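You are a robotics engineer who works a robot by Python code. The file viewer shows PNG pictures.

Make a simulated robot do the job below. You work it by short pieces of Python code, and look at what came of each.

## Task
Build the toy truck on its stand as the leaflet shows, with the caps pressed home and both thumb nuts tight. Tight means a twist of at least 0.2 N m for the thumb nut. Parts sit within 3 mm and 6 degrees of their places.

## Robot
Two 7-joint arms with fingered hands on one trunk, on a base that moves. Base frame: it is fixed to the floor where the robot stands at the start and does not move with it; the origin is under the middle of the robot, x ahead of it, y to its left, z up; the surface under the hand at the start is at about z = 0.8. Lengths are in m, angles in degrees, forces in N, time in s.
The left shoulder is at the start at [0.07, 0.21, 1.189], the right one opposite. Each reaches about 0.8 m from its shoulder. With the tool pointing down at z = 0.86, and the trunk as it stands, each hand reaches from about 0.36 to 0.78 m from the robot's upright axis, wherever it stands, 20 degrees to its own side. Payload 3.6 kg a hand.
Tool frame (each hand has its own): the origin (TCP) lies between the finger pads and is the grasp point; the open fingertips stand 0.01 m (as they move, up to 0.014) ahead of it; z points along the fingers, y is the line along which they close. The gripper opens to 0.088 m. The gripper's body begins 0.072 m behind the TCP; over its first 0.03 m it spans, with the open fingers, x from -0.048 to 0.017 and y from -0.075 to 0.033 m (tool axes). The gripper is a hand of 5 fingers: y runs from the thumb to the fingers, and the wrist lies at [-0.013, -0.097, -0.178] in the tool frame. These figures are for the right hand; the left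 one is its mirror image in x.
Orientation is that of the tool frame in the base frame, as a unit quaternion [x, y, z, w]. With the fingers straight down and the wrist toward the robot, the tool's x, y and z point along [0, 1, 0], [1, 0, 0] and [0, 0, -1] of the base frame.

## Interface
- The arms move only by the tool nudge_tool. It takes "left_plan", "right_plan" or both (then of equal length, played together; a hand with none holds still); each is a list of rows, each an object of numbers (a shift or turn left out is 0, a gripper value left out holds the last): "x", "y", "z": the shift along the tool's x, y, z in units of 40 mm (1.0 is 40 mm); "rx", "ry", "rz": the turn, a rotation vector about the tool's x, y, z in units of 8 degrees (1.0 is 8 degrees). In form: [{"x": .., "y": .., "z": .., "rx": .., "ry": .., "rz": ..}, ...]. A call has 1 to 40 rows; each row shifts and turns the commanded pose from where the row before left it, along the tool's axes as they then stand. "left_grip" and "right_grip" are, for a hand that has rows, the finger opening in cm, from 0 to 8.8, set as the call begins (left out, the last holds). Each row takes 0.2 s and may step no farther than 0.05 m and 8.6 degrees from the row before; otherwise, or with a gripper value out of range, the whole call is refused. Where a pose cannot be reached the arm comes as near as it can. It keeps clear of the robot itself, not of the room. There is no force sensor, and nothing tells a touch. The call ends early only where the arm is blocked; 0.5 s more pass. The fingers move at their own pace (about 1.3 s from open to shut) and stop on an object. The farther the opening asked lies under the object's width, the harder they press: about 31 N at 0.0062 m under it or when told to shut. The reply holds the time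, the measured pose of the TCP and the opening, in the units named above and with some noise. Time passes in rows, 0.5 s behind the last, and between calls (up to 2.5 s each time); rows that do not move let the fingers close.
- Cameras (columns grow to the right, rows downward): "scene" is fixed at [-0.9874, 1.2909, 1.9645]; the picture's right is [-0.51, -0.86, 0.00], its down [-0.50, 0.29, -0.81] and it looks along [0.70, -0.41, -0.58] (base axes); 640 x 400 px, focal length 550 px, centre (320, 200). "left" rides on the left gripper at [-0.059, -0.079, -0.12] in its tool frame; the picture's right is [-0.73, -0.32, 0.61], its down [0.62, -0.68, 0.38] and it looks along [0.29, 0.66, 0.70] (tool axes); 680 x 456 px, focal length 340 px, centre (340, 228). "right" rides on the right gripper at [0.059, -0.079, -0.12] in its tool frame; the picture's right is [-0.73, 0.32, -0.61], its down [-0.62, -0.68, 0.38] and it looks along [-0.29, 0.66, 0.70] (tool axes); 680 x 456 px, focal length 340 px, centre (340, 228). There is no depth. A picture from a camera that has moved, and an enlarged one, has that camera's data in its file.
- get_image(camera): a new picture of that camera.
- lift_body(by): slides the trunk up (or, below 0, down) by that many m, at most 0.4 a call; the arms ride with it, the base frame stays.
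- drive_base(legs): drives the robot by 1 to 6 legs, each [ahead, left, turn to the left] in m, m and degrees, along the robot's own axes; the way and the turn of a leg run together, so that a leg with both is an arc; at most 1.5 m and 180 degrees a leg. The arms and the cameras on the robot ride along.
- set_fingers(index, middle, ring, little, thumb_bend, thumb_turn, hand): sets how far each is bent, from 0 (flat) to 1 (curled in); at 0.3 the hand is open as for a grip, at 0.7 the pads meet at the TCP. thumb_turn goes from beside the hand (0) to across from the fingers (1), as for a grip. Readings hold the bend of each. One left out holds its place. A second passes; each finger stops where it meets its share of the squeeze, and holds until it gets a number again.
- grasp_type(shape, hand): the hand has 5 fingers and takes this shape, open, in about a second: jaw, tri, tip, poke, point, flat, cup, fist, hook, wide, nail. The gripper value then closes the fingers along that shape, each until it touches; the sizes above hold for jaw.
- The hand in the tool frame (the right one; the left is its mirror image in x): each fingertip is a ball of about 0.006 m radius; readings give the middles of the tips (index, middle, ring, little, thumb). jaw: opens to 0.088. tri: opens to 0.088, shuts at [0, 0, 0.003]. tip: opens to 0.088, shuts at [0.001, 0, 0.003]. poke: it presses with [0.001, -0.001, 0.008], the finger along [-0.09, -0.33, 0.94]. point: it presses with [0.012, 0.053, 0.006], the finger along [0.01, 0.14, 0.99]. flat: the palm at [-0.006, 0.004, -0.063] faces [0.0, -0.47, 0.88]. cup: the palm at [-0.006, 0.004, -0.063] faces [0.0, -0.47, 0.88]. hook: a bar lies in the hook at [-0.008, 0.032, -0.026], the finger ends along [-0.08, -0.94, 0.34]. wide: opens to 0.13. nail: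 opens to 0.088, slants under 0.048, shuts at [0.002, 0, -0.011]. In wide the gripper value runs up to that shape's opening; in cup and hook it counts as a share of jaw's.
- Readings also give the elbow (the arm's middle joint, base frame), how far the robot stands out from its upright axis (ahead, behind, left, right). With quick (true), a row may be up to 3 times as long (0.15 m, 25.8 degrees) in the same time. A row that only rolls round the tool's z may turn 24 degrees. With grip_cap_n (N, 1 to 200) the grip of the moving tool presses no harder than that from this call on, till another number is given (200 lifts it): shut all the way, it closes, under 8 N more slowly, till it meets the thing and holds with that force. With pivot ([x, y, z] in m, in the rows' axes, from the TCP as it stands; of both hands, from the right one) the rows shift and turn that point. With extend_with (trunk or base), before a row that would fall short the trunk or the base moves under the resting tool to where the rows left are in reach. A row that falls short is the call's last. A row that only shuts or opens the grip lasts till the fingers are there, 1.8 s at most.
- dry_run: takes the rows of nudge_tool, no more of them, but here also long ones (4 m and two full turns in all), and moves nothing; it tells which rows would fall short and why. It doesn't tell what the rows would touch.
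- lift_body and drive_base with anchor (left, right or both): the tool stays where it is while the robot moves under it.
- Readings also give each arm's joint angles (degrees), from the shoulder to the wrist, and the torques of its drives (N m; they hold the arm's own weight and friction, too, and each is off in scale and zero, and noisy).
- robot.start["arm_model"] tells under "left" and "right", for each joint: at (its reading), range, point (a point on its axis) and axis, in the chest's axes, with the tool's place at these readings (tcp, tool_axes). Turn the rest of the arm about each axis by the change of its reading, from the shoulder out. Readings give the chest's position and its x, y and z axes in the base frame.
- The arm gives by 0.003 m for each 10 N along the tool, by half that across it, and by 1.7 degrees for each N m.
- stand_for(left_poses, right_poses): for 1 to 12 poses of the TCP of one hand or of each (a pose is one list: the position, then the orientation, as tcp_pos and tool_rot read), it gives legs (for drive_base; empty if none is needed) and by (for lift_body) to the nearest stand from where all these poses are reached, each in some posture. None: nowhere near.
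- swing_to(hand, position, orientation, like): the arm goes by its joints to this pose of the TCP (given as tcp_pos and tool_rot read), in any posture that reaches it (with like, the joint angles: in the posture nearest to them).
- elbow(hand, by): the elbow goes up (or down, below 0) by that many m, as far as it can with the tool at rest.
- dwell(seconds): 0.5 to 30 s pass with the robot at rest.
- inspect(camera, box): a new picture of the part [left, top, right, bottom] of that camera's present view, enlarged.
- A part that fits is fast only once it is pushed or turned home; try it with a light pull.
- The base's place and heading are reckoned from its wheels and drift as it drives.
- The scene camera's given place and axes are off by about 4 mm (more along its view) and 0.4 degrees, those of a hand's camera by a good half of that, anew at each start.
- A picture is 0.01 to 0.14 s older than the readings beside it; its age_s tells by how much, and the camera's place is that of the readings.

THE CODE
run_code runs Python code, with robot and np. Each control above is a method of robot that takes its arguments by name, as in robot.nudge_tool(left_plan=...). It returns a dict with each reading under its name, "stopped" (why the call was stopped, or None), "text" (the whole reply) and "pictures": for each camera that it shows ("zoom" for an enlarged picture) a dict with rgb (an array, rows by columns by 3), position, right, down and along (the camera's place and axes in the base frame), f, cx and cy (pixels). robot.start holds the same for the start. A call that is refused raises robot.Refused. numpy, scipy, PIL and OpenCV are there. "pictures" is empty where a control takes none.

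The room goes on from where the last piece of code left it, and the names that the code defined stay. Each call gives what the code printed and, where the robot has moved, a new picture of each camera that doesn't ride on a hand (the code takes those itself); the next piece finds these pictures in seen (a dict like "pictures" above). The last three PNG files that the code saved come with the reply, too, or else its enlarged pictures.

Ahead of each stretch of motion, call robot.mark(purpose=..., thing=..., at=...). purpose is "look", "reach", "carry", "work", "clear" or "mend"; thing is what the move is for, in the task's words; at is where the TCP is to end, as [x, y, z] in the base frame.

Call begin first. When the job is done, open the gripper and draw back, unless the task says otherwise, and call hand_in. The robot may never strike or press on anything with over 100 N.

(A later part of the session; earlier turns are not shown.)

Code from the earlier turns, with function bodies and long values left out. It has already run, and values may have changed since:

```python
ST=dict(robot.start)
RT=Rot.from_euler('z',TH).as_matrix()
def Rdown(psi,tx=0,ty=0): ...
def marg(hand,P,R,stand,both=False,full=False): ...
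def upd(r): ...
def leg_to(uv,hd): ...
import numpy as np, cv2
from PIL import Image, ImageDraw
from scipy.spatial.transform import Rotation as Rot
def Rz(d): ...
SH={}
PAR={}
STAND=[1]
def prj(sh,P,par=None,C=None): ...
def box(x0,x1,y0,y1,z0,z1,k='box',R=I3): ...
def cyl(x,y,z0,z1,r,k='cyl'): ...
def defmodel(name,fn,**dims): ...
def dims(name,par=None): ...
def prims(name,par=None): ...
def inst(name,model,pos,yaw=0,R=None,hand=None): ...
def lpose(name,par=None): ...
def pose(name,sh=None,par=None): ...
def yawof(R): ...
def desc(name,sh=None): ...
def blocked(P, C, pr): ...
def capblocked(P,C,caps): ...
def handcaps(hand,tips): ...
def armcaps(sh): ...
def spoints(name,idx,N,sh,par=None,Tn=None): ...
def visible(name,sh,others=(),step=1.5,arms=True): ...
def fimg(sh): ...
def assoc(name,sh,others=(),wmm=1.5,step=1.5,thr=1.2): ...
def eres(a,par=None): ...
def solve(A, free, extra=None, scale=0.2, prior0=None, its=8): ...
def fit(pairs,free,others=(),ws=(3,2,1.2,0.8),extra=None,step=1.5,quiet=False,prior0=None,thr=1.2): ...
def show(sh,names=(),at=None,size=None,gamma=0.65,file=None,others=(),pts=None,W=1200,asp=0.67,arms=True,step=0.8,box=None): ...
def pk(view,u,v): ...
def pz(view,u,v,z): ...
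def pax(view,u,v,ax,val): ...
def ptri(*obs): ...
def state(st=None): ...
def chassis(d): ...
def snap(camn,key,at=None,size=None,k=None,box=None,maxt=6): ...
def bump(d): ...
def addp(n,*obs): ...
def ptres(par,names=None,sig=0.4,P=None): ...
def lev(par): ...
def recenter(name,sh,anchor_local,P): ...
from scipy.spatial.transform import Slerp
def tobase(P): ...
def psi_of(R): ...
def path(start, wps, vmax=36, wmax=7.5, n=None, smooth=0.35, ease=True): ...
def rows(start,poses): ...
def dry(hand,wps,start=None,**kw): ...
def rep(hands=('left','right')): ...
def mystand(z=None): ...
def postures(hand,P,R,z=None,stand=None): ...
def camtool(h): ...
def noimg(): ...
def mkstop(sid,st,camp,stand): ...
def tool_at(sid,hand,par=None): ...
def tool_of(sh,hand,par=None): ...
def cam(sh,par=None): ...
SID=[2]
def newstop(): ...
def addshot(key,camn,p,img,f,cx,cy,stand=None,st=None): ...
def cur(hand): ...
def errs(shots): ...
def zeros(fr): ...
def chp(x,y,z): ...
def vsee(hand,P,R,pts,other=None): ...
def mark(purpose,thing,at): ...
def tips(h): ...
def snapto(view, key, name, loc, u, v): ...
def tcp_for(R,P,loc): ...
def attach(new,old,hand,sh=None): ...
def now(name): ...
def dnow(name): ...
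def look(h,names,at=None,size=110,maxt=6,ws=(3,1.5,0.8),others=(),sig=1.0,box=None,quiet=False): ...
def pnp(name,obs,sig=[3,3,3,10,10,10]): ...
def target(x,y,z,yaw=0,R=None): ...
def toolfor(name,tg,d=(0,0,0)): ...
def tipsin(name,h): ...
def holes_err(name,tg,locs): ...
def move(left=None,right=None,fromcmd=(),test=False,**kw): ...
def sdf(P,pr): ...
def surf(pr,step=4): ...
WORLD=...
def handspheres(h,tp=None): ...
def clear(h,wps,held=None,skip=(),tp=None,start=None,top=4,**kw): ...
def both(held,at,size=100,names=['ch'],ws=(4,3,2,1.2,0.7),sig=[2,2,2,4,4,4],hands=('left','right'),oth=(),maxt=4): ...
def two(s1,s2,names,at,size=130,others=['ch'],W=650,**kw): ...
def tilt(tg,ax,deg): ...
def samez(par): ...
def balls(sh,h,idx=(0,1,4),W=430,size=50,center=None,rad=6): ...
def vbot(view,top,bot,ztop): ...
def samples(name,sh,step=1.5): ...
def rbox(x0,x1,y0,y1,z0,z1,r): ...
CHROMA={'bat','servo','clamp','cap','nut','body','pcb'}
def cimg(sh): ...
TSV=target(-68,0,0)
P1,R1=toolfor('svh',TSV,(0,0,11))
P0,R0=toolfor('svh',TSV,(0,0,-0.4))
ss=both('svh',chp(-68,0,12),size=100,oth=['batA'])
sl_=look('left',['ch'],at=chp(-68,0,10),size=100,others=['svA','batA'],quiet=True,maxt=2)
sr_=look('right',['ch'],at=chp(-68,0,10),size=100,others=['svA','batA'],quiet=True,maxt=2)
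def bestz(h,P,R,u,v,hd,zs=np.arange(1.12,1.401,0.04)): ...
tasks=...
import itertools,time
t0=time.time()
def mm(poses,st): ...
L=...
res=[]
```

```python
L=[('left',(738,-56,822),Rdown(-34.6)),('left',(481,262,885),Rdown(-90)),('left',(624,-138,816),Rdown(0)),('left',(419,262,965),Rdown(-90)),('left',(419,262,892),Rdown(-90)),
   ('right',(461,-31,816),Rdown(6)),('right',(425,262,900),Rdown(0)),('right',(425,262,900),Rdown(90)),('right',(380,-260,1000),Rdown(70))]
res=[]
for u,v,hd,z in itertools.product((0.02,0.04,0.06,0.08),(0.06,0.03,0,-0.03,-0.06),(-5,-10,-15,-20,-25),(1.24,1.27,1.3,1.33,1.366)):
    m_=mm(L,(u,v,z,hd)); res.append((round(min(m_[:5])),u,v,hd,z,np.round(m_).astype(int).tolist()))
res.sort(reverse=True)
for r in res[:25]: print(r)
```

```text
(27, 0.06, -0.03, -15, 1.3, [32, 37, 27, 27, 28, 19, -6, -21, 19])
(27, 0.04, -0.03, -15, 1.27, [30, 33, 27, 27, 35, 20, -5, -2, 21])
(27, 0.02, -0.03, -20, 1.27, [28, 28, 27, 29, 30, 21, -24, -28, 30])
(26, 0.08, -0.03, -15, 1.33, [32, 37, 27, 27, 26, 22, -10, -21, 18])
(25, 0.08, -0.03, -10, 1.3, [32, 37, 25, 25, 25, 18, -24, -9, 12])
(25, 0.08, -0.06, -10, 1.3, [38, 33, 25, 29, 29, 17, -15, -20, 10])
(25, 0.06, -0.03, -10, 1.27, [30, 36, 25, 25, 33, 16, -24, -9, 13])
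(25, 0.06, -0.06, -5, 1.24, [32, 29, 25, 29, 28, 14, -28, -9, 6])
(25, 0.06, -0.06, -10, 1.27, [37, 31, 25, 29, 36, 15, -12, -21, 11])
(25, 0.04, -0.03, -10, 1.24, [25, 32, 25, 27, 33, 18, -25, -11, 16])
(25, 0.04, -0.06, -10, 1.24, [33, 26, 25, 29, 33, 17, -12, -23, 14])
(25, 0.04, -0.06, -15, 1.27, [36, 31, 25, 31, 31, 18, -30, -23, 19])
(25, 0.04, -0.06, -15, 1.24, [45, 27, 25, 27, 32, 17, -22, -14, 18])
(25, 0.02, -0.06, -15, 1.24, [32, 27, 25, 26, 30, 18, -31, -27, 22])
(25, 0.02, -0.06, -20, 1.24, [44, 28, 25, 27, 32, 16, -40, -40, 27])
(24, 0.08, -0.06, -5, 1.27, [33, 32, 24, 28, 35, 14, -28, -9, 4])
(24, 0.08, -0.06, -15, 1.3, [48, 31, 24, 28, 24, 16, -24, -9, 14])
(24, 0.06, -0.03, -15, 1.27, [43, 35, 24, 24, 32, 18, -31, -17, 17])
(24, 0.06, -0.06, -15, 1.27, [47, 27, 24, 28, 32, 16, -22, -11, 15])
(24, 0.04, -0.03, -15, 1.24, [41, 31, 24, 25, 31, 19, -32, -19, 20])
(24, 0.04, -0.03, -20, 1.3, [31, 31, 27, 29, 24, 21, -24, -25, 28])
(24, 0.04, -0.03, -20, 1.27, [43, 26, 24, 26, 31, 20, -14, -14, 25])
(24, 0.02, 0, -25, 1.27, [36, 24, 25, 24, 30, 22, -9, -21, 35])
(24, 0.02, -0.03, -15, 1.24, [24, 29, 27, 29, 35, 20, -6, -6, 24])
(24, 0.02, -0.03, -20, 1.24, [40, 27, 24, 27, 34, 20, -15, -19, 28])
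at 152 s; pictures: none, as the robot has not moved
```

```python
p=robot.get_image(camera='scene')['pictures']['scene']
z=robot.inspect(camera='scene',box=[320,180,640,400])['pictures']['zoom']
im=np.asarray(z['rgb']).astype(np.uint8).copy(); im=(255*(im/255.)**0.6).astype(np.uint8)
def pj(z,Pw):
    Pb=np.atleast_2d(Pw)/1000@RT.T; q=(Pb-np.array(z['position']))@np.array([z['right'],z['down'],z['along']]).T
    return q[:,:2]/q[:,2:]*z['f']+[z['cx'],z['cy']]
im=cv2.resize(im,None,fx=1.5,fy=1.5)
def outline(u,v,hd,zz,col,a=267,b=250):
    c=np.array([[a,b],[a,-b],[-a,-b],[-a,b],[a,b]])@Rz(hd)[:2,:2].T+[u,v]
    uv=pj(z,np.c_[c,np.full(5,zz)])*1.5; cv2.polylines(im,[uv.astype(np.int32)],False,col,1)
outline(-15,296,0,250,(0,255,0)); outline(40,-10,-18,250,(255,255,0)); outline(40,-10,-18,0,(255,0,255))
uv=pj(z,np.array([[330,-283,0],[330,-283,760.]]))*1.5; cv2.polylines(im,[uv.astype(np.int32)],False,(255,0,0),1)
Image.fromarray(im).save('c.png'); print(im.shape)
```

```text
(600, 960, 3)
at 152 s; pictures: c.png
```

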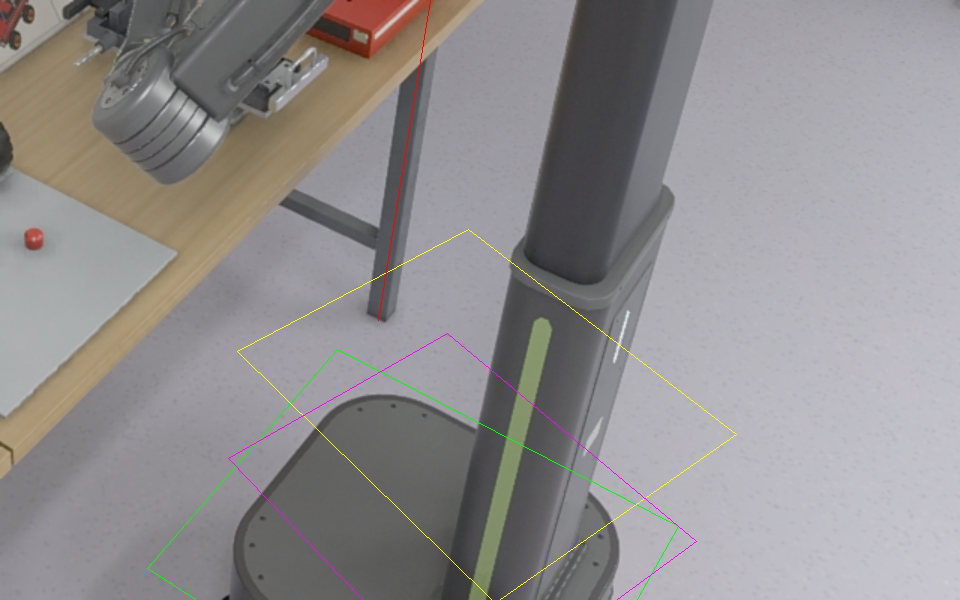

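```python
print(prims('clamp')); print(vars(dims('clamp')) if hasattr(dims('clamp'),'__dict__') else '')
Rc_,tc_=pose('clamp')
out=[]
for k in SH:
    try:
        if 'img' not in SH[k]: continue
        uv=prj(k,np.array([tc_+[0,0,10]]))[0]; h,w=SH[k]['img'].shape[:2]; C=cam(k)[1]; d=np.linalg.norm(C-tc_)
        if 0<uv[0]<w and 0<uv[1]<h and (tc_-C)@cam(k)[0][:,2]>0: out.append((round(SH[k]['f']/d,2),k,int(d)))
    except Exception as e: pass
print(sorted(out,reverse=True)[:10])
ks=[o[1] for o in sorted(out,reverse=True)[:2]]
two(ks[0],ks[1],['clamp'],tc_+[0,0,10],size=90,others=[])
```

```text
[('box', array([ 0.    ,  0.    , 19.6431]), array([27.8833,  8.0453,  0.6668]), array([[1., 0., 0.],
       [0., 1., 0.],
       [0., 0., 1.]])), ('cyl', array([-22.5715,   0.    ,   9.4882]), array([5.9435, 5.9435, 9.4882]), array([[1., 0., 0.],
       [0., 1., 0.],
       [0., 0., 1.]])), ('cyl', array([22.5715,  0.    ,  9.4882]), array([5.9435, 5.9435, 9.4882]), array([[1., 0., 0.],
       [0., 1., 0.],
       [0., 0., 1.]]))]
{'x': np.float64(27.883287442650435), 'y': np.float64(8.045332122618424), 'z0': np.float64(18.97638694004296), 'z1': np.float64(20.309907207636584), 'cx': np.float64(22.57148233660675), 'r': np.float64(5.943477854621621)}
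[(np.float64(2.66), 'R1c', 639), (np.float64(2.3), 'R0a', 482), (np.float64(2.07), 'L0d', 681), (np.float64(1.89), 'S0d', 2320), (np.float64(0.76), 'Sm2', 2320), (np.float64(0.71), 'R0', 482), (np.float64(0.61), 'R3_', 554), (np.float64(0.61), 'L59_', 555), (np.float64(0.61), 'L58_', 555), (np.float64(0.61), 'L57_', 559)]
at 152 s; pictures: c.png
```

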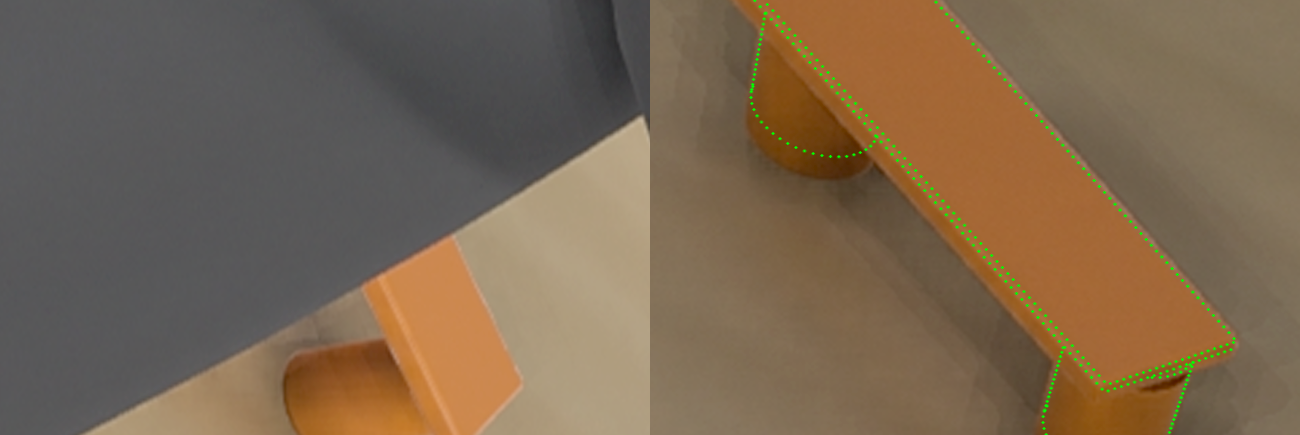

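```python
S2=(0.05,-0.015,1.29,-17); print(np.round(mm(L,S2)))
u0,v0,z0,h0=mystand()
def pre(P,psi,S):
    rel=Rz(-S[3])@(np.array(P,float)-np.array([S[0],S[1],S[2]])*1000); u0,v0,z0,h0=mystand()
    return Rz(h0)@rel+np.array([u0,v0,z0])*1000, Rdown(psi-S[3]+h0)
PR,RR=pre((390,-250,960),70,S2); PL,RL=pre((500,60,940),-45,S2); print(PR,psi_of(RR),PL,psi_of(RL))
print(vsee('right',np.array([390,-250,960.]),Rdown(70),[chp(62,0,30),chp(-105,0,90),chp(105,0,60),chp(0,0,35),chp(-105,0,35)]))
for st_ in [('left',(738,-56,822),Rdown(-34.6)),('left',(624,-138,816),Rdown(0)),('left',(461,-31,816),Rdown(-84)),('left',(419,262,965),Rdown(-90)),('right',(390,-250,960),Rdown(70))]: print(st_[1],postures(*st_,stand=S2))
Rr_,tr_=cur('right')
wr=[(tr_+[3,-3,95],Rr_),(PR,RR)]; wl=[(PL,RL)]
clear('right',wr,skip=['table']); clear('left',wl,skip=['table'])
move(left=wl,right=wr,test=True); print(leg_to(S2[:2],S2[3]))
```

```text
[ 31.  38.  27.  25.  29.  21. -30. -20.  23.]
[ 378.8571  171.1486 1036.6   ] 87.10000000000001 [ 392.8418  499.7888 1016.6   ] -27.9
[(372, 0, 624, 'X'), (299, -144, 583, 'X'), (407, 2, 629, 'ok'), (342, -33, 608, 'X'), (277, -94, 598, 'X')]
(738, -56, 822) m10 q[72, -12, 134, 33, -75, -26, -73] el[400, 149, 1175]
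      m31 q[67, 14, -115, 33, 99, -18, 6] el[394, 244, 1161]
      m10 q[72, -12, 134, 33, 105, 26, 107] el[400, 149, 1175]
      m8 q[52, -15, 59, 33, 155, 41, 130] el[367, 142, 1116]
      m9 q[45, 4, -17, 33, -154, 41, 162] el[355, 209, 1093]
      m2 q[74, 9, -145, 33, -35, 11, 167] el[405, 226, 1181]
(624, -138, 816) m17 q[28, -4, -31, 62, -18, -64, 54] el[283, 157, 1032]
      m26 q[70, 7, -120, 62, 40, -54, 107] el[403, 207, 1172]
      m10 q[24, -12, -16, 62, 151, 60, -136] el[266, 121, 1030]
      m23 q[70, 7, -120, 62, -140, 54, -73] el[403, 207, 1172]
(461, -31, 816) m42 q[52, 47, -99, 101, 56, -25, -3] el[297, 401, 1146]
      m25 q[12, 36, -43, 101, -126, 53, 147] el[194, 361, 1042]
      m17 q[70, 42, -123, 101, -140, 14, -154] el[342, 383, 1193]
      m0 q[83, 33, -143, 101, 163, 11, -85] el[380, 347, 1233]
(419, 262, 965) m5 q[113, 18, 134, 119, -100, -71, 166] el[390, 307, 1381]
      m8 q[-51, 58, 38, 119, 100, -72, -73] el[16, 464, 1178]
      m4 q[149, 53, 143, 119, -152, -31, -158] el[228, 450, 1425]
      m10 q[116, 21, 136, 119, 76, 66, -12] el[378, 324, 1395]
      m8 q[-51, 58, 38, 119, -80, 72, 107] el[16, 464, 1178]
      m7 q[160, 61, 140, 119, 5, 28, 42] el[185, 472, 1409]
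      m24 q[22, 106, -67, 119, 139, -35, -98] el[105, 497, 1351]
      m12 q[-31, 127, -37, 119, -152, -31, -158] el[228, 450, 1425]
      m24 q[-20, 119, -40, 119, 5, 28, 42] el[185, 472, 1409]
(390, -250, 960) m28 q[84, 56, -112, 116, 98, -35, -39] el[310, -464, 1258]
      m28 q[84, 56, -112, 116, -82, 35, 141] el[310, -464, 1258]
      m0 q[-66, 145, 25, 116, -7, 10, 82] el[365, -390, 1372]
clear: hand-svA 3.4 @1/24 [-0.0, -31.0, 3.0]; hand-ch 4.7 @1/24 [-8.0, 31.0, 4.0]; hand-batA 25.3 @1/24 [-8.0, 31.0, 4.0]; hand-fbA 37.6 @1/24 [7.0, 31.0, -1.0]
clear: hand-ch 89.3 @1/18 [-0.0, 27.0, 3.0]
n=8 every row is in reach
[0.11265825805905648, -0.29581760159690335, -17.1]
at 152 s; pictures: scene
```

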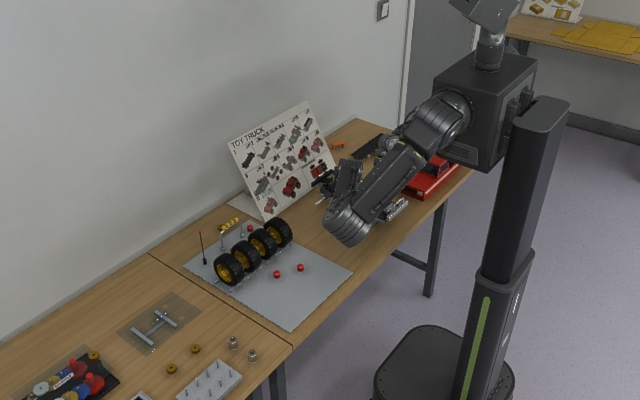

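```python
pts=[chp(62,0,30),chp(-105,0,90),chp(105,0,60),chp(0,0,35),chp(-105,0,35)]
for P_,ps,tx in [((400,-230,980),70,-25),((400,-230,980),60,-25),((400,-230,980),70,-35),((390,-220,990),65,-30)]:
    R_=Rdown(ps,tx); print(P_,ps,tx,vsee('right',np.array(P_,float),R_,pts),marg('right',np.array(P_)/1000,R_,S2))
def segd(a,b,c,d):
    s=np.linspace(0,1,30)[:,None]; A=a+(b-a)*s; B=c+(d-c)*s; return np.linalg.norm(A[:,None]-B[None],axis=2).min()
def handdist(hp1,hp2):
    (h1,P1,R1),(h2,P2,R2)=hp1,hp2; C1,r1=handspheres(h1); C2,r2=handspheres(h2)
    return (np.linalg.norm((C1@R1.T+P1)[:,None]-(C2@R2.T+P2)[None],axis=2)-r1[:,None]-r2[None]).min()
rest=('right',np.array([390,-220,990.]),Rdown(65,-30))
for a in [('left',np.array([624,-138,816.]),Rdown(0)),('left',np.array([600,-100,900.]),Rdown(-10)),('left',np.array([461,-31,816.]),Rdown(-84)),('left',np.array([461,-31,930.]),Rdown(-84))]: print(handdist(a,rest))
```

```text
(400, -230, 980) 70 -25 [(271, 119, 637, 'ok'), (201, 14, 598, 'ok'), (301, 121, 643, 'ok'), (242, 93, 621, 'ok'), (181, 46, 610, 'ok')] 33.38951312562983
(400, -230, 980) 60 -25 [(228, 84, 625, 'ok'), (135, -37, 580, 'X'), (260, 86, 632, 'ok'), (193, 56, 607, 'ok'), (115, 2, 593, 'ok')] 27.398079823439843
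(400, -230, 980) 70 -35 [(239, 156, 642, 'ok'), (170, 57, 605, 'ok'), (269, 158, 650, 'ok'), (210, 132, 627, 'ok'), (148, 87, 615, 'ok')] 33.24543590305001
(390, -220, 990) 65 -30 [(236, 131, 631, 'ok'), (158, 26, 585, 'ok'), (267, 133, 638, 'ok'), (205, 106, 613, 'ok'), (137, 59, 598, 'ok')] 28.23174694744165
84.23022813198757
87.33325223440758
179.74529279289104
127.37015551828513
at 152 s; pictures: none, as the robot has not moved
```

```python
PR,RR0=pre((395,-222,980),75,S2); RR=RR0@Rot.from_euler('x',-32,degrees=True).as_matrix()
wr=[(tr_+[3,-3,95],Rr_),(PR,RR)]; wl=[(PL,RL)]
clear('right',wr,skip=['table'])
move(left=wl,right=wr)
mark('reach','orange clamp',np.array([738,-56,825.]))
upd(robot.drive_base(legs=[leg_to(S2[:2],S2[3])])); print(mystand())
upd(robot.lift_body(by=float(S2[2]-ST['chest position'][2])))
STAND[0]=2; PAR['stand2']=np.zeros(3); newstop(); rep(); print(mystand())
snap('left','L%d'%SID[0],at=np.array([738,-56,810.]),size=120,maxt=2); snap('right','R%d'%SID[0],at=chp(0,0,20),size=330,maxt=6)
two('L%d'%SID[0],'R%d'%SID[0],['ch','clamp'],np.array([738,-56,810.]),size=120,others=[])
a=show('L%d'%SID[0],['clamp'],at=np.array([738,-56,810.]),size=140,W=600,file=False); b=show('R%d'%SID[0],['ch'],at=chp(0,0,20),size=330,W=800,file=False,others=['batA','motA','svA'])
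h=max(len(a),len(b)); Image.fromarray(np.hstack([np.pad(a,((0,h-len(a)),(0,0),(0,0))),np.pad(b,((0,h-len(b)),(0,0),(0,0)))])).save('c.png')
```

```text
clear: hand-svA 3.4 @1/27 [-0.0, -31.0, 3.0]; hand-ch 4.7 @1/27 [-8.0, 31.0, 4.0]; hand-batA 25.3 @1/27 [-8.0, 31.0, 4.0]; hand-fbA 37.6 @1/27 [7.0, 31.0, -1.0]
left rows 9 at [ 394.8  501.  1016.9] off [2.  1.2 0.3] deg [-0.19  0.15 -0.33] w 43.6 q [17.6, 64.2, -44.5, 127.8, 38.1, -53.8, 30.1]
right rows 9 at [ 374.3  198.9 1058.6] off [-1.1 -0.5  2. ] deg [-0.14 -0.24 -0.38] w 47.0 q [30.7, 56.5, -54.5, 108.0, 125.0, -48.0, -80.9]
stop 66 t 154.9 chest z 1.3658
(np.float64(0.05431251508066543), np.float64(-0.01903052037156345), np.float64(1.3656), -17.0)
left [505.   54.1 940.9] psi -45.6 z [ 0.0018 -0.0013 -1.    ] w 43.6 q [17.7, 64.3, -44.6, 127.9, 38.0, -53.8, 30.3]
right [ 396.1 -227.6  982.1] psi 74.4 z [ 0.1452  0.5102 -0.8477] w 47.0 q [30.6, 56.7, -54.4, 108.1, 125.4, -48.0, -81.0]
t 159.4 chest z 1.289
(np.float64(0.052921675630374025), np.float64(-0.020091447147318087), np.float64(1.289), -17.0)
at 159 s; pictures: scene, c.png
```

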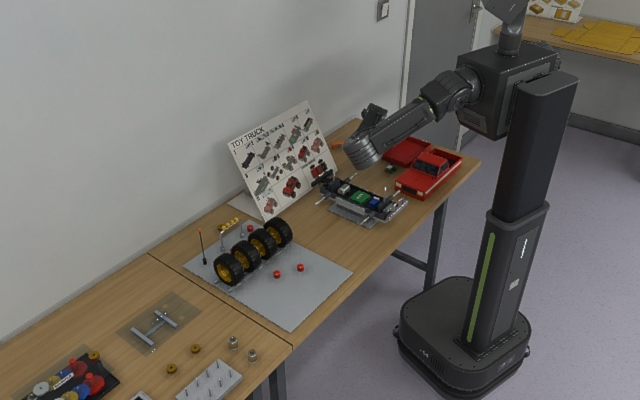

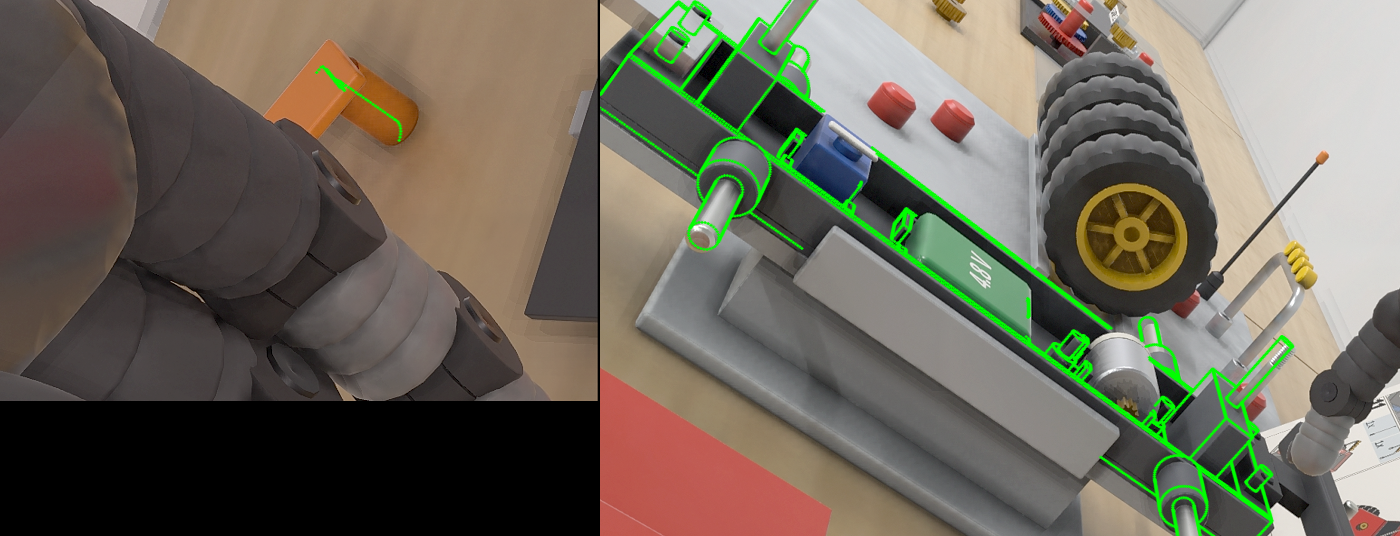

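```python
s='R%d'%SID[0]
fit([('ch',s),('batA',s),('svA',s)],{'stand2':[4,4,.5]},others=['batA','motA','svA','ch']); print(PAR['stand2']); rep()
Rc_,tc_=pose('clamp'); psi_c=np.degrees(np.arctan2(-Rc_[1,1],-Rc_[0,1])); print(psi_c)
Rg=Rdown(psi_c); Pg=tcp_for(Rg,[tc_[0],tc_[1],821.6],(0,0,3.0))
upd(robot.grasp_type(shape='tri',hand='left')); newstop()
wl=[(Pg+[-25,12,60],Rg),(Pg+[0,0,22],Rg,20)]
clear('left',wl,skip=['table']); move(left=wl,lg=40)
s='L%d'%SID[0]; snap('left',s,at=tc_+[0,0,10],size=80,maxt=4)
show(s,['clamp'],at=tc_+[0,0,10],size=110,W=1000,file='c')
```

```text
ch/R67 n=2032/2375 med=0.11 in0.3=82%
  batA/R67 n=65/72 med=0.33 in0.3=46%
  svA/R67 n=95/159 med=0.34 in0.3=45%
[-0.7208  4.5159  0.5551]
left [506.3  59.5 940.9] psi -45.0 z [ 0.0018 -0.0012 -1.    ] w 43.6 q [17.7, 64.3, -44.6, 127.9, 38.0, -53.8, 30.3]
right [ 400.1 -223.2  982.1] psi 75.0 z [ 0.1402  0.5116 -0.8477] w 47.0 q [30.6, 56.7, -54.4, 108.1, 125.4, -48.0, -81.0]
t 159.4 chest z 1.289
-34.56980627133245
clear: hand-clamp 35.0 @31/33 [8.0, 45.0, 4.0]; hand-deck 48.6 @33/33 [0.0, -49.0, 1.0]; hand-leaf 57.9 @33/33 [13.0, -76.0, -150.0]; hand-nut1 70.3 @33/33 [34.0, 13.0, -32.0]
left rows 11 at [738.  -55.  846.5] off [-0.2  0.8 -0.1] deg [-0.22  0.21 -0.16] w 40.6 q [47.8, 17.4, -49.9, 47.7, 43.7, -41.9, 2.7]
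stop 69 t 163.5 chest z 1.2889
at 164 s; pictures: scene, c.png
```

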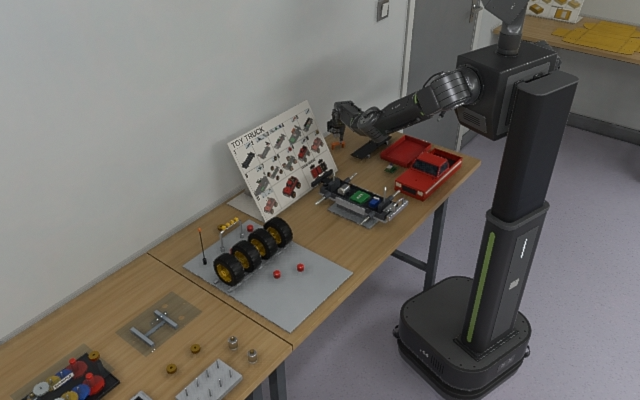

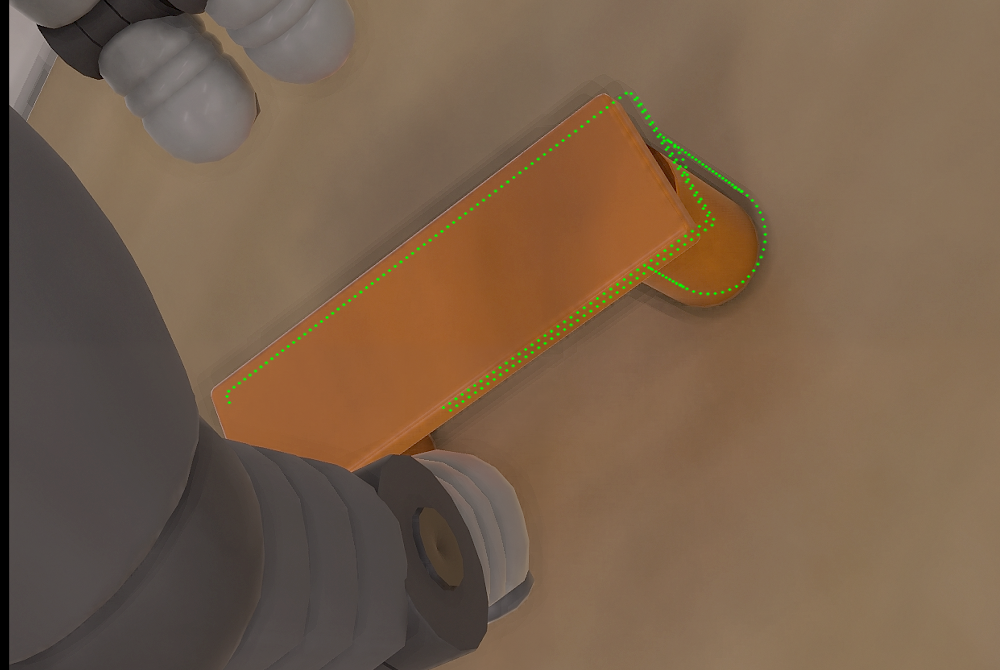

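```python
defmodel('clamp2',lambda d:[box(-d.x,d.x,-d.y,d.y,d.z0,d.z1),cyl(-d.cx,0,0,d.z0,d.r),cyl(d.cx,0,0,d.z0,d.r)],x=28,y=9,z0=20.5,z1=23.5,cx=22.5,r=6.3)
CHROMA.add('clamp2')
inst('cl','clamp2',np.array([tc_[0]+0.5,tc_[1]+1.5,800.3]),yaw=55.4)
s='L%d'%SID[0]
sR='R%d'%SID[0]; snap('right',sR,at=tc_+[0,0,10],size=90,maxt=1)
print(vsee('right',cur('right')[1],cur('right')[0],[tc_]))
fit([('cl',s)],{'pose_cl':[3,3,.01,.01,.01,3]},ws=(3,2,1.2))
fit([('cl',s),('cl','L67'),('cl','R0a')],{'pose_cl':[3,3,.01,.01,.01,3],'shape_clamp2':[1,1,1,1,.05,1],'err_67_left':[.02,.02,.02,1,1,1],'shot_R0a':[.2,.2,.2,2,2,2]},ws=(2,1.2,.8))
print(desc('cl'),vars(dims('clamp2')))
two(s,'R0a',['cl'],tc_+[0,0,10],size=85,others=[])
```

```text
[(383, 384, 564, 'X')]
  cl/L69 n=141/142 med=0.14 in0.3=69%
  cl/L69 n=128/140 med=0.05 in0.3=75%
  cl/L67 n=63/66 med=0.04 in0.3=90%
  cl/R0a n=123/214 med=0.19 in0.3=65%
cl: [739.14 -54.56 800.3 ]  rx -0.00 ry -0.00 yaw 55.74 {'x': np.float64(27.917344650863615), 'y': np.float64(9.383332206634934), 'z0': np.float64(20.722941686444326), 'z1': np.float64(23.232636611394973), 'cx': np.float64(22.498408965703113), 'r': np.float64(6.033219200120242)}
at 164 s; pictures: c.png
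```

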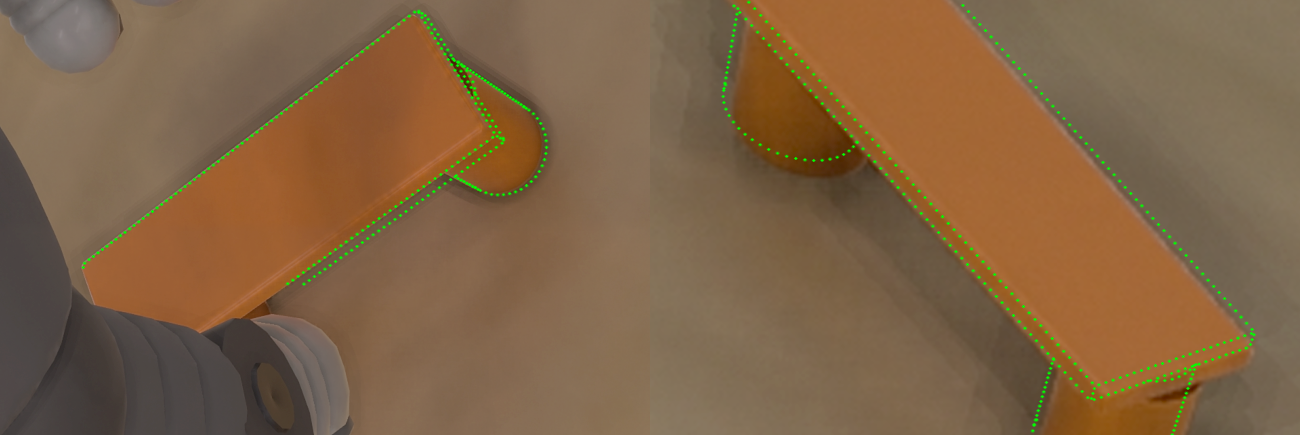

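```python
defmodel('clamp3',lambda d:[box(-d.x,d.x,-d.y,d.y,d.z0,d.z1),cyl(-d.cx,0,0,d.z0,d.r),cyl(d.cx,0,0,d.z0,d.r)],x=27.8,y=8.1,z0=20.3,z1=24.3,cx=22.5,r=6.0)
CHROMA.add('clamp3')
inst('cl','clamp3',np.array([739.3,-54.5,800.3]),yaw=55.6)
PAR['shot_R0a'][:]=0
fit([('cl',s)],{'pose_cl':[3,3,.01,.01,.01,3]},ws=(2,1.2,.8))
fit([('cl',s),('cl','L67')],{'pose_cl':[3,3,.01,.01,.01,3],'shape_clamp3':[.5,.3,1,1,.05,.5],'err_67_left':[.02,.02,.02,1,1,1]},ws=(1.2,.8,.6))
print(desc('cl'),vars(dims('clamp3')))
Rc_,tc_=pose('cl')
a=show(s,['cl'],at=tc_+Rc_@[-20,0,15],size=42,W=700,asp=1,file=False,gamma=1.0,step=1.2); b=show(s,[],at=tc_+Rc_@[-20,0,15],size=42,W=700,asp=1,file=False,gamma=1.0)
b=np.clip((b.astype(float)-b.mean((0,1)))*3+128,0,255).astype(np.uint8)
Image.fromarray(np.hstack([a,b])).save('c.png')
```

```text
cl/L69 n=140/140 med=0.19 in0.3=82%
  cl/L69 n=141/141 med=0.05 in0.3=100%
  cl/L67 n=61/64 med=0.04 in0.3=96%
cl: [739.76 -54.54 800.3 ]  rx -0.00 ry -0.00 yaw 55.81 {'x': np.float64(27.912284187017654), 'y': np.float64(8.400354022404148), 'z0': np.float64(20.14180345301853), 'z1': np.float64(24.01177970722384), 'cx': np.float64(22.498835147049004), 'r': np.float64(6.044668635196599)}
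at 164 s; pictures: c.png
```

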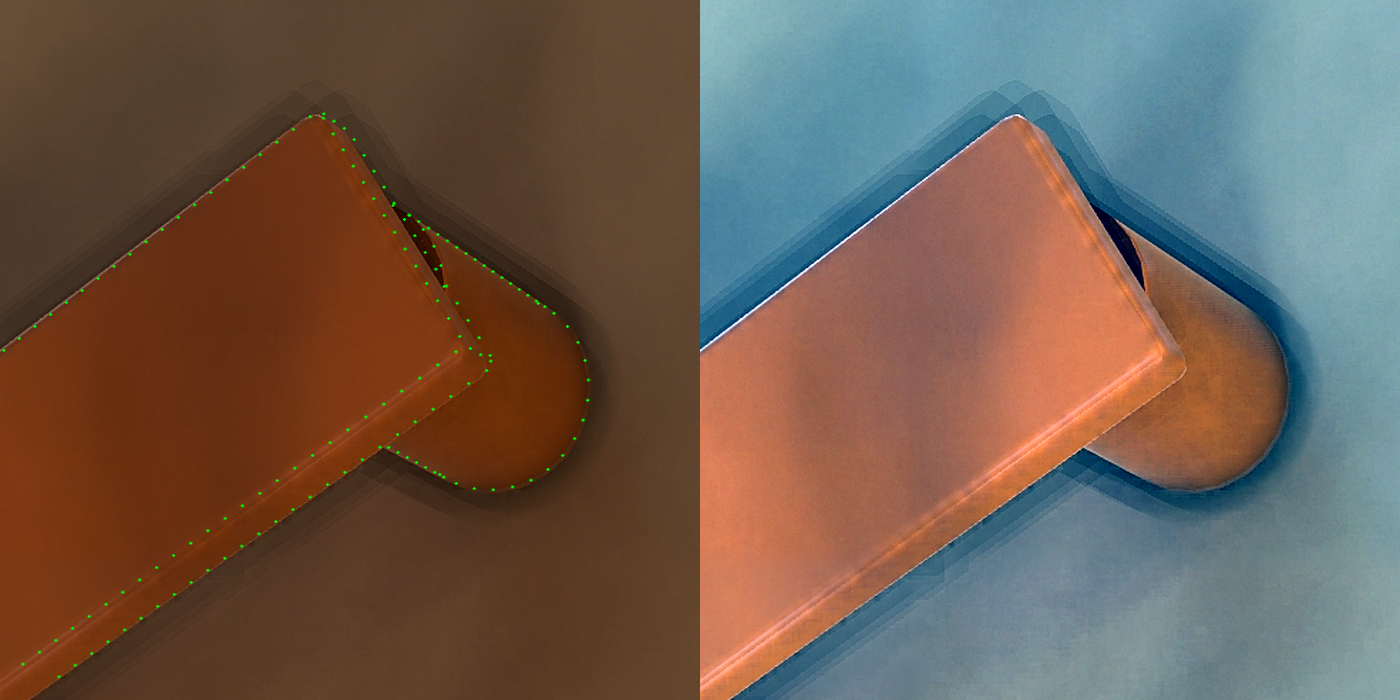

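```python
psi_c=np.degrees(np.arctan2(-Rc_[1,1],-Rc_[0,1])); Rg=Rdown(psi_c); Pg=tcp_for(Rg,[tc_[0],tc_[1],821.8],(0,0,3.2))
WORLD.remove('clamp')
move(left=[(Pg,Rg,10)],lg=28)
s2='L%d'%SID[0]; snap('left',s2,at=tc_+[0,0,14],size=70,maxt=4)
fit([('cl',s2)],{'err_%d_left'%SID[0]:[.02,.02,.02,1.5,1.5,1.5]},ws=(2,1.2,.8))
fit([('cl',s),('cl','L67'),('cl',s2)],{'pose_cl':[3,3,.01,.01,.01,3],'shape_clamp3':[.5,.3,1,1,.05,.5],'err_67_left':[.02,.02,.02,1,1,1],'err_69_left':[.02,.02,.02,.7,.7,.7],'err_%d_left'%SID[0]:[.02,.02,.02,.7,.7,.7]},ws=(1.2,.8,.6))
print(desc('cl'),vars(dims('clamp3')),PAR['err_69_left'],PAR['err_%d_left'%SID[0]]); tipsin('cl','left')
show(s2,['cl'],at=tc_+[0,0,16],size=90,W=900,file='c')
```

```text
left rows 4 at [740.9 -54.  825.2] off [1.2 0.5 0.2] deg [ 0.3  -0.15  0.01] w 26.3 q [48.3, 14.4, -49.8, 40.0, 44.8, -37.6, -0.7]
stop 70 t 164.7 chest z 1.2889
  cl/L70 n=127/128 med=0.03 in0.3=100%
  cl/L69 n=141/141 med=0.03 in0.3=99%
  cl/L67 n=61/64 med=0.08 in0.3=93%
  cl/L70 n=126/127 med=0.04 in0.3=99%
cl: [739.93 -54.54 800.3 ]  rx -0.00 ry -0.00 yaw 55.80 {'x': np.float64(27.946077435577266), 'y': np.float64(8.508318840124748), 'z0': np.float64(20.103837721819996), 'z1': np.float64(23.657849444293813), 'cx': np.float64(22.498469723945544), 'r': np.float64(6.15168163182499)} [ 0.0003  0.0001  0.      0.0039 -0.0148  0.0218] [ 0.0001  0.0004  0.     -0.3501 -0.0858  0.2543]
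left tips tool [[-7.0, 19.7, 4.3], [6.6, 19.4, 4.3], [21.0, -6.2, -46.0], [-0.2, -18.6, 1.8]] bend [0.57, 0.58, 0.95, 0.96, 0.58, 1.0]
tips in cl [[-6.2, -20.0, 20.8], [7.4, -19.7, 20.9], [0.5, 18.3, 23.4]]
at 165 s; pictures: scene, c.png
```

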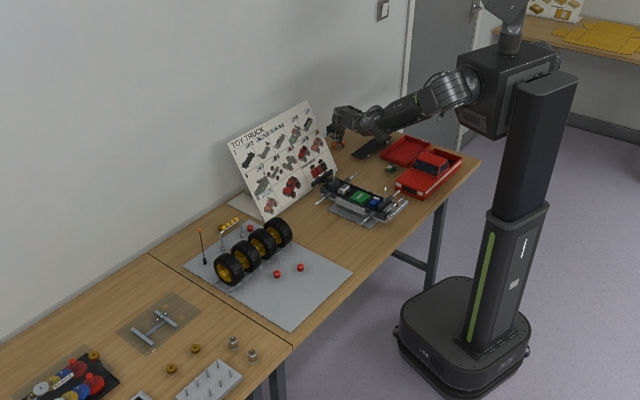

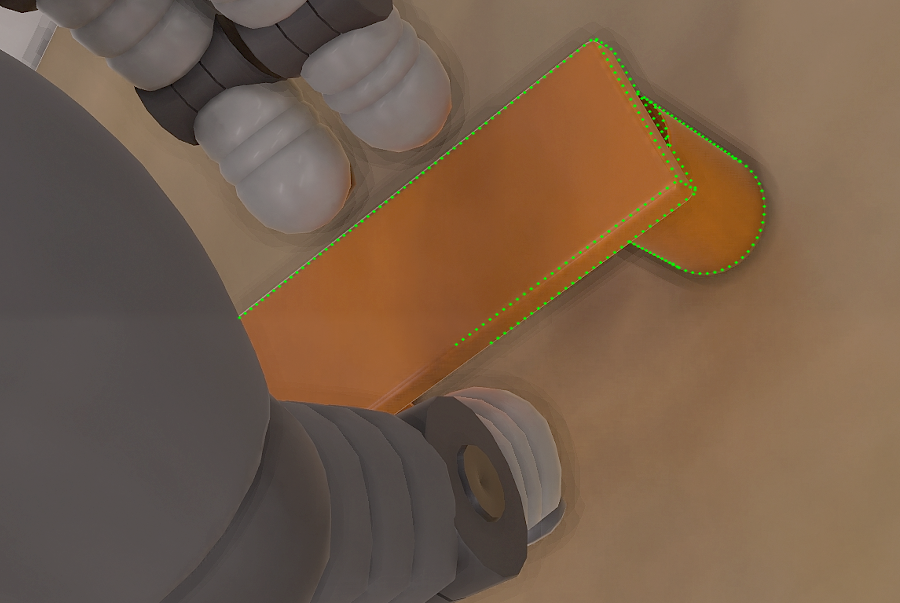

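```python
move(left=[],lg=0,cap=14,n=0)
attach('clh','cl','left')
s3='L%d'%SID[0]; snap('left',s3,at=tc_+[0,0,14],size=70,maxt=4)
fit([('clh',s3)],{'pose_clh':[2,2,2,5,5,5]},ws=(2,1.2,.8)); print(dnow('clh')); tipsin('clh','left')
show(s3,['clh'],at=tc_+[0,0,16],size=80,W=800,file='c')
```

```text
left rows 1 at [740.9 -54.2 825.2] off [ 0.3 -0.2 -0.2] deg [ 0.01 -0.03 -0.  ] w 14.7 q [48.3, 14.3, -49.8, 40.0, 44.7, -37.5, -0.7]
stop 71 t 165.9 chest z 1.2889
  clh/L71 n=101/101 med=0.07 in0.3=99%
clh: [740.29 -54.45 800.64] rx 1.56 ry 0.35 yaw 55.48
left tips tool [[-7.1, 13.4, 3.2], [8.3, 13.1, 2.8], [21.5, -6.4, -48.4], [0.1, -12.4, 1.5]] bend [0.64, 0.64, 0.97, 0.98, 0.63, 1.0]
tips in clh [[-6.6, -13.3, 21.7], [8.8, -12.8, 22.2], [0.4, 12.6, 22.8]]
at 166 s; pictures: scene, c.png
```

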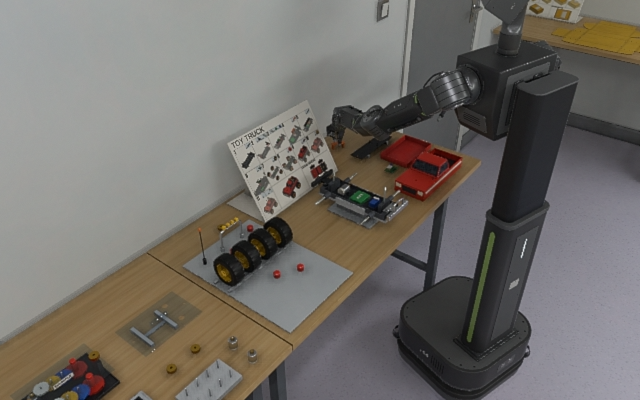

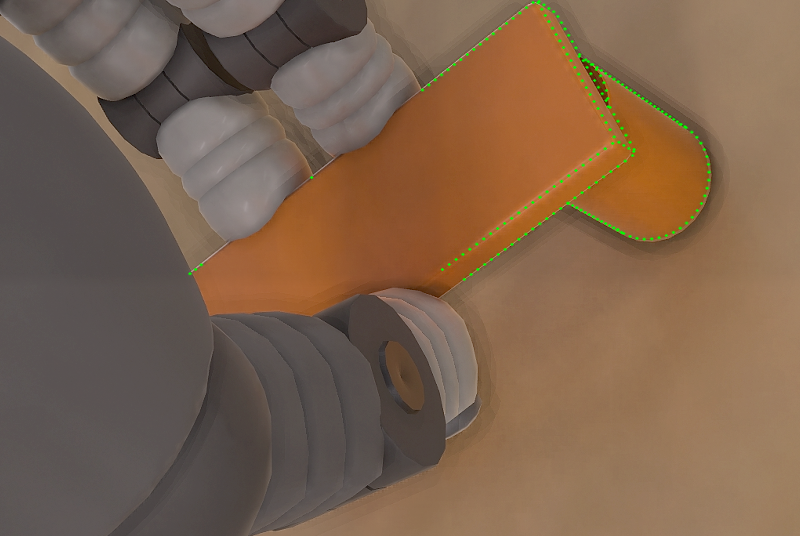

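```python
TCL=target(62,0,7.7)
Ph,Rh=toolfor('clh',TCL,(0,0,13)); P0,R0=toolfor('clh',TCL,(0,0,4.5))
Rc,tc=cur('left'); sl=Slerp([0,1],Rot.from_matrix([Rc,Rh]))
wps=[(tc+[-6,4,35],Rc,22),(tc+[-90,70,110],sl(0.3).as_matrix()),(Ph+[5,-50,62],sl(0.9).as_matrix()),(Ph+[0,0,22],Rh),(Ph,Rh,14)]
clear('left',wps,held='clh',skip=['table'],top=6); clear('left',[(P0,R0)],held='clh',start=(Rh,Ph),top=6)
if move(left=wps,test=True):
    mark('carry','orange clamp',P0); move(left=wps)
    sl_=look('left',['ch'],at=chp(62,0,25),size=110,others=['clh','motA','batA'],quiet=True,maxt=4)
    sr_=look('right',['ch'],at=chp(62,0,25),size=110,others=['clh','motA','batA','svA'],quiet=True,maxt=1,sig=2)
    fit([('clh',sl_),('clh',sr_)],{'pose_clh':[2,2,2,4,4,4]},ws=(3,2,1.2,.7),others=['ch','motA'])
    holes_err('clh',TCL,[(-22.5,0,0),(22.5,0,0)]); tipsin('clh','left')
    two(sl_,sr_,['clh','ch'],chp(62,0,25),size=100,others=['motA','ch'])
```

```text
clear: clh-motA 4.2 @54/54 ; clh-ch 4.9 @54/54 ; hand-ch 7.0 @54/54 [34.0, 12.0, -33.0]; hand-motA 9.5 @54/54 [-7.0, 13.0, 3.0]; clh-batA 18.0 @54/54 ; clh-rbA 29.3 @54/54 
clear: hand-motA 1.3 @3/3 [-7.0, 13.0, 3.0]; clh-motA 2.6 @3/3 ; hand-ch 3.1 @3/3 [34.0, 12.0, -33.0]; clh-ch 3.1 @2/3 ; clh-batA 16.7 @3/3 ; clh-rbA 29.3 @3/3 
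n=18 every row is in reach
left rows 18 at [480.7 262.1 899. ] off [-0.4 -0.6  0. ] deg [-0.29 -0.05  0.24] w 12.3 q [7.7, 90.0, -49.9, 100.8, 135.8, -40.0, -100.0]
stop 72 t 170.8 chest z 1.2909
err_72_left [ 0.   -0.   -0.01 -1.31  1.38  0.04]
err_72_right [-0.01 -0.    0.01 -1.36  0.28 -0.93]
  clh/L72 n=102/102 med=0.08 in0.3=99%
  clh/R72 n=144/159 med=0.20 in0.3=64%
clh errors [[-1.93, 1.98, 12.74], [-1.94, 1.38, 11.84]] rot [ 0.62  1.14 -0.77]
left tips tool [[-6.6, 11.7, 3.1], [7.6, 12.3, 4.3], [20.9, -3.5, -55.0], [0.1, -12.4, 1.5]] bend [0.65, 0.65, 1.0, 1.0, 0.64, 1.0]
tips in clh [[-6.2, -12.3, 22.5], [8.1, -12.6, 21.8], [-0.1, 12.0, 23.3]]
at 171 s; pictures: scene, c.png
```

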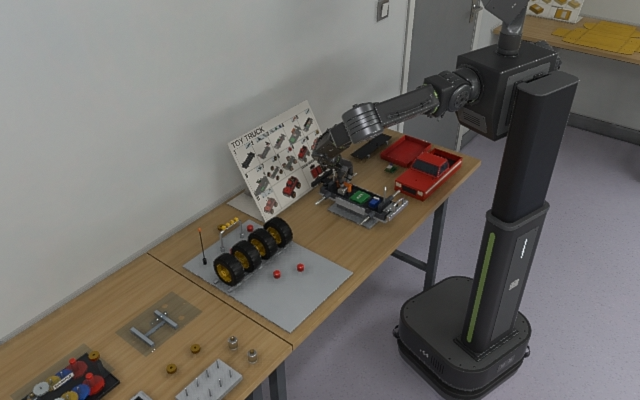

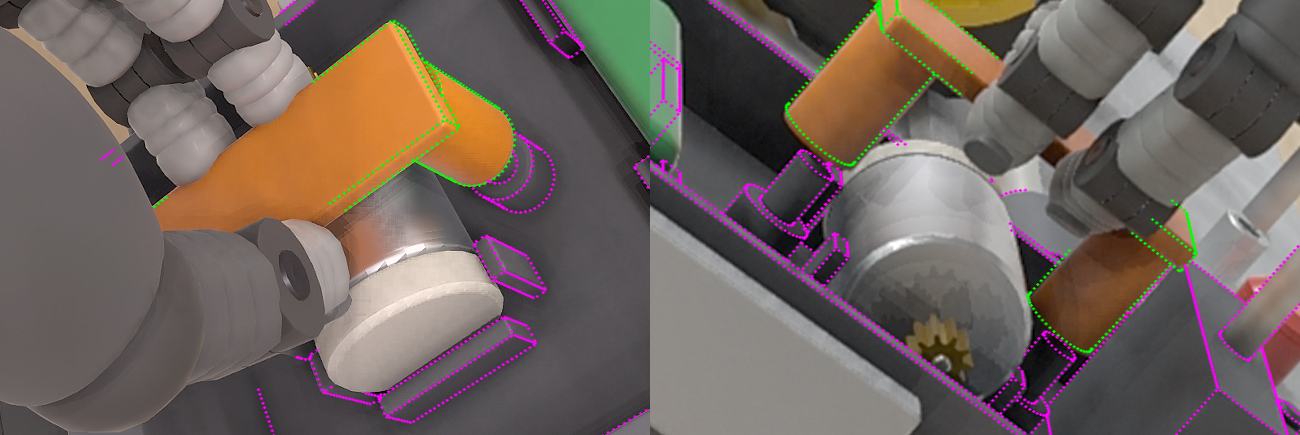

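```python
P1,R1=toolfor('clh',TCL,(0,0,10.6))
move(left=[(P1,R1,3)])
def meas(held,at,size,oth,hands=('left','right'),sig=[2,2,2,4,4,4],names=['ch'],mt={'left':4,'right':2},ws=(2,1.2,.7)):
    ss=[]
    for h in hands:
        k='err_%d_%s'%(SID[0],h); kp='err_%d_%s'%(SID[0]-1,h)
        s='%s%d'%(h[0].upper(),SID[0]); snap(h,s,at=at,size=size,maxt=mt[h])
        fit([(o,s) for o in names],{k:[.05,.05,.05,2,2,2]},ws=(3,1.5,.8),others=list(names)+[held]+list(oth),quiet=True); print(k,PAR[k].round(2)); ss.append(s)
    fit([(held,s) for s in ss],{'pose_'+held:sig},ws=ws,others=list(names)+list(oth)); return ss
ss=meas('clh',chp(62,0,22),120,['motA','batA','svA'])
holes_err('clh',TCL,[(-22.5,0,0),(22.5,0,0)]); tipsin('clh','left')
two(ss[0],ss[1],['clh','ch'],chp(62,0,22),size=85,others=['motA','ch'])
```

```text
left rows 1 at [483.  261.9 897.1] off [ 2.1 -0.2 -0.3] deg [ 0.16  0.17 -0.42] w 12.3 q [7.4, 90.0, -50.1, 100.9, 137.1, -38.6, -101.6]
stop 73 t 171.4 chest z 1.2909
err_73_left [ 0.    0.01  0.04 -1.77  0.34  0.47]
err_73_right [-0.03  0.    0.02 -1.21  0.29 -0.71]
  clh/L73 n=102/102 med=0.09 in0.3=99%
  clh/R73 n=144/160 med=0.16 in0.3=65%
clh errors [[0.33, 0.32, 10.76], [0.33, 0.05, 10.47]] rot [ 0.35  0.36 -0.34]
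left tips tool [[-6.6, 11.7, 3.1], [7.6, 12.3, 4.3], [20.9, -3.5, -55.0], [0.1, -12.4, 1.5]] bend [0.65, 0.65, 1.0, 1.0, 0.64, 1.0]
tips in clh [[-6.3, -12.3, 22.7], [8.0, -12.6, 22.1], [-0.2, 12.0, 23.4]]
at 171 s; pictures: scene, c.png
```

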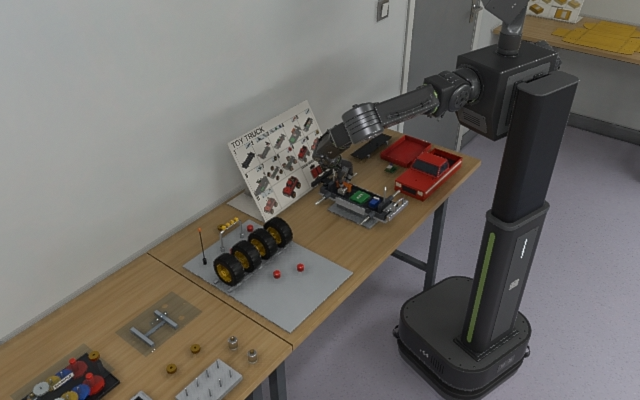

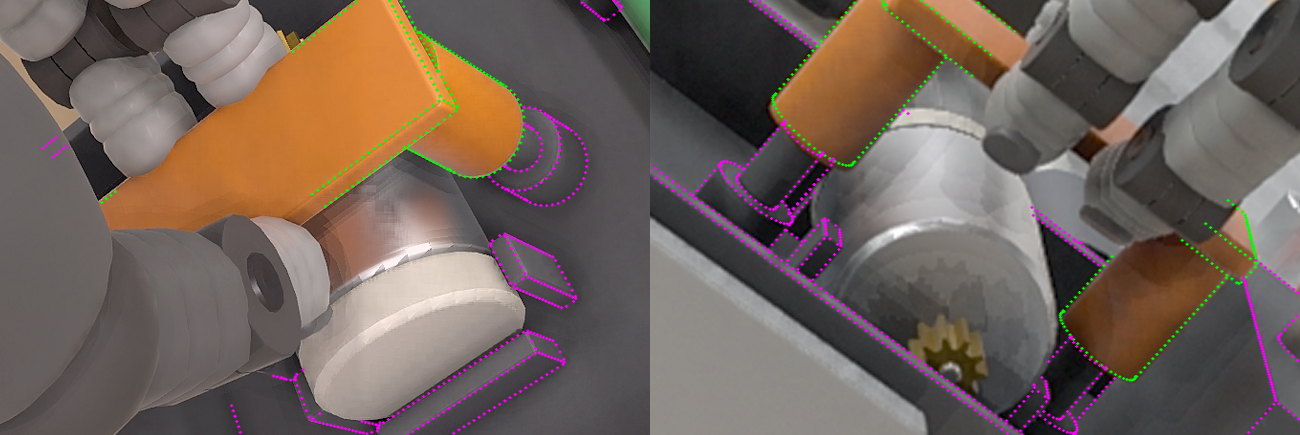

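```python
P1,R1=toolfor('clh',TCL,(0,0,3.6))
clear('left',[(P1,R1)],held='clh',top=4)
move(left=[(P1,R1,2.6)])
ss=meas('clh',chp(62,0,20),120,['motA','batA','svA'])
holes_err('clh',TCL,[(-22.5,0,0),(22.5,0,0)]); tipsin('clh','left')
two(ss[0],ss[1],['clh','ch'],chp(62,0,20),size=85,others=['motA','ch'])
```

```text
clear: hand-motA 1.2 @3/3 [8.0, 12.0, 4.0]; hand-ch 2.2 @3/3 [34.0, 9.0, -34.0]; clh-motA 2.5 @2/3 ; clh-ch 2.9 @1/3 
left rows 5 at [481.5 261.  893.5] off [ 0.8 -1.2  2.9] deg [-0.09  0.2   0.22] w 12.3 q [7.0, 89.4, -50.4, 100.3, 138.0, -37.9, -102.7]
stop 74 t 172.5 chest z 1.291
err_74_left [ 0.02 -0.02 -0.01 -0.99  0.58 -1.04]
err_74_right [-0.03 -0.01  0.02 -1.29  0.23 -0.69]
  clh/L74 n=103/103 med=0.09 in0.3=89%
  clh/R74 n=136/152 med=0.22 in0.3=61%
clh errors [[-0.41, -0.4, 5.84], [-0.41, -0.63, 5.51]] rot [ 0.19  0.42 -0.29]
left tips tool [[-6.6, 11.7, 3.1], [7.6, 12.3, 4.3], [20.9, -3.5, -55.0], [0.1, -12.4, 1.5]] bend [0.65, 0.65, 1.0, 1.0, 0.64, 1.0]
tips in clh [[-6.1, -12.4, 22.6], [8.1, -12.6, 22.0], [-0.2, 12.0, 23.2]]
at 173 s; pictures: scene, c.png
```

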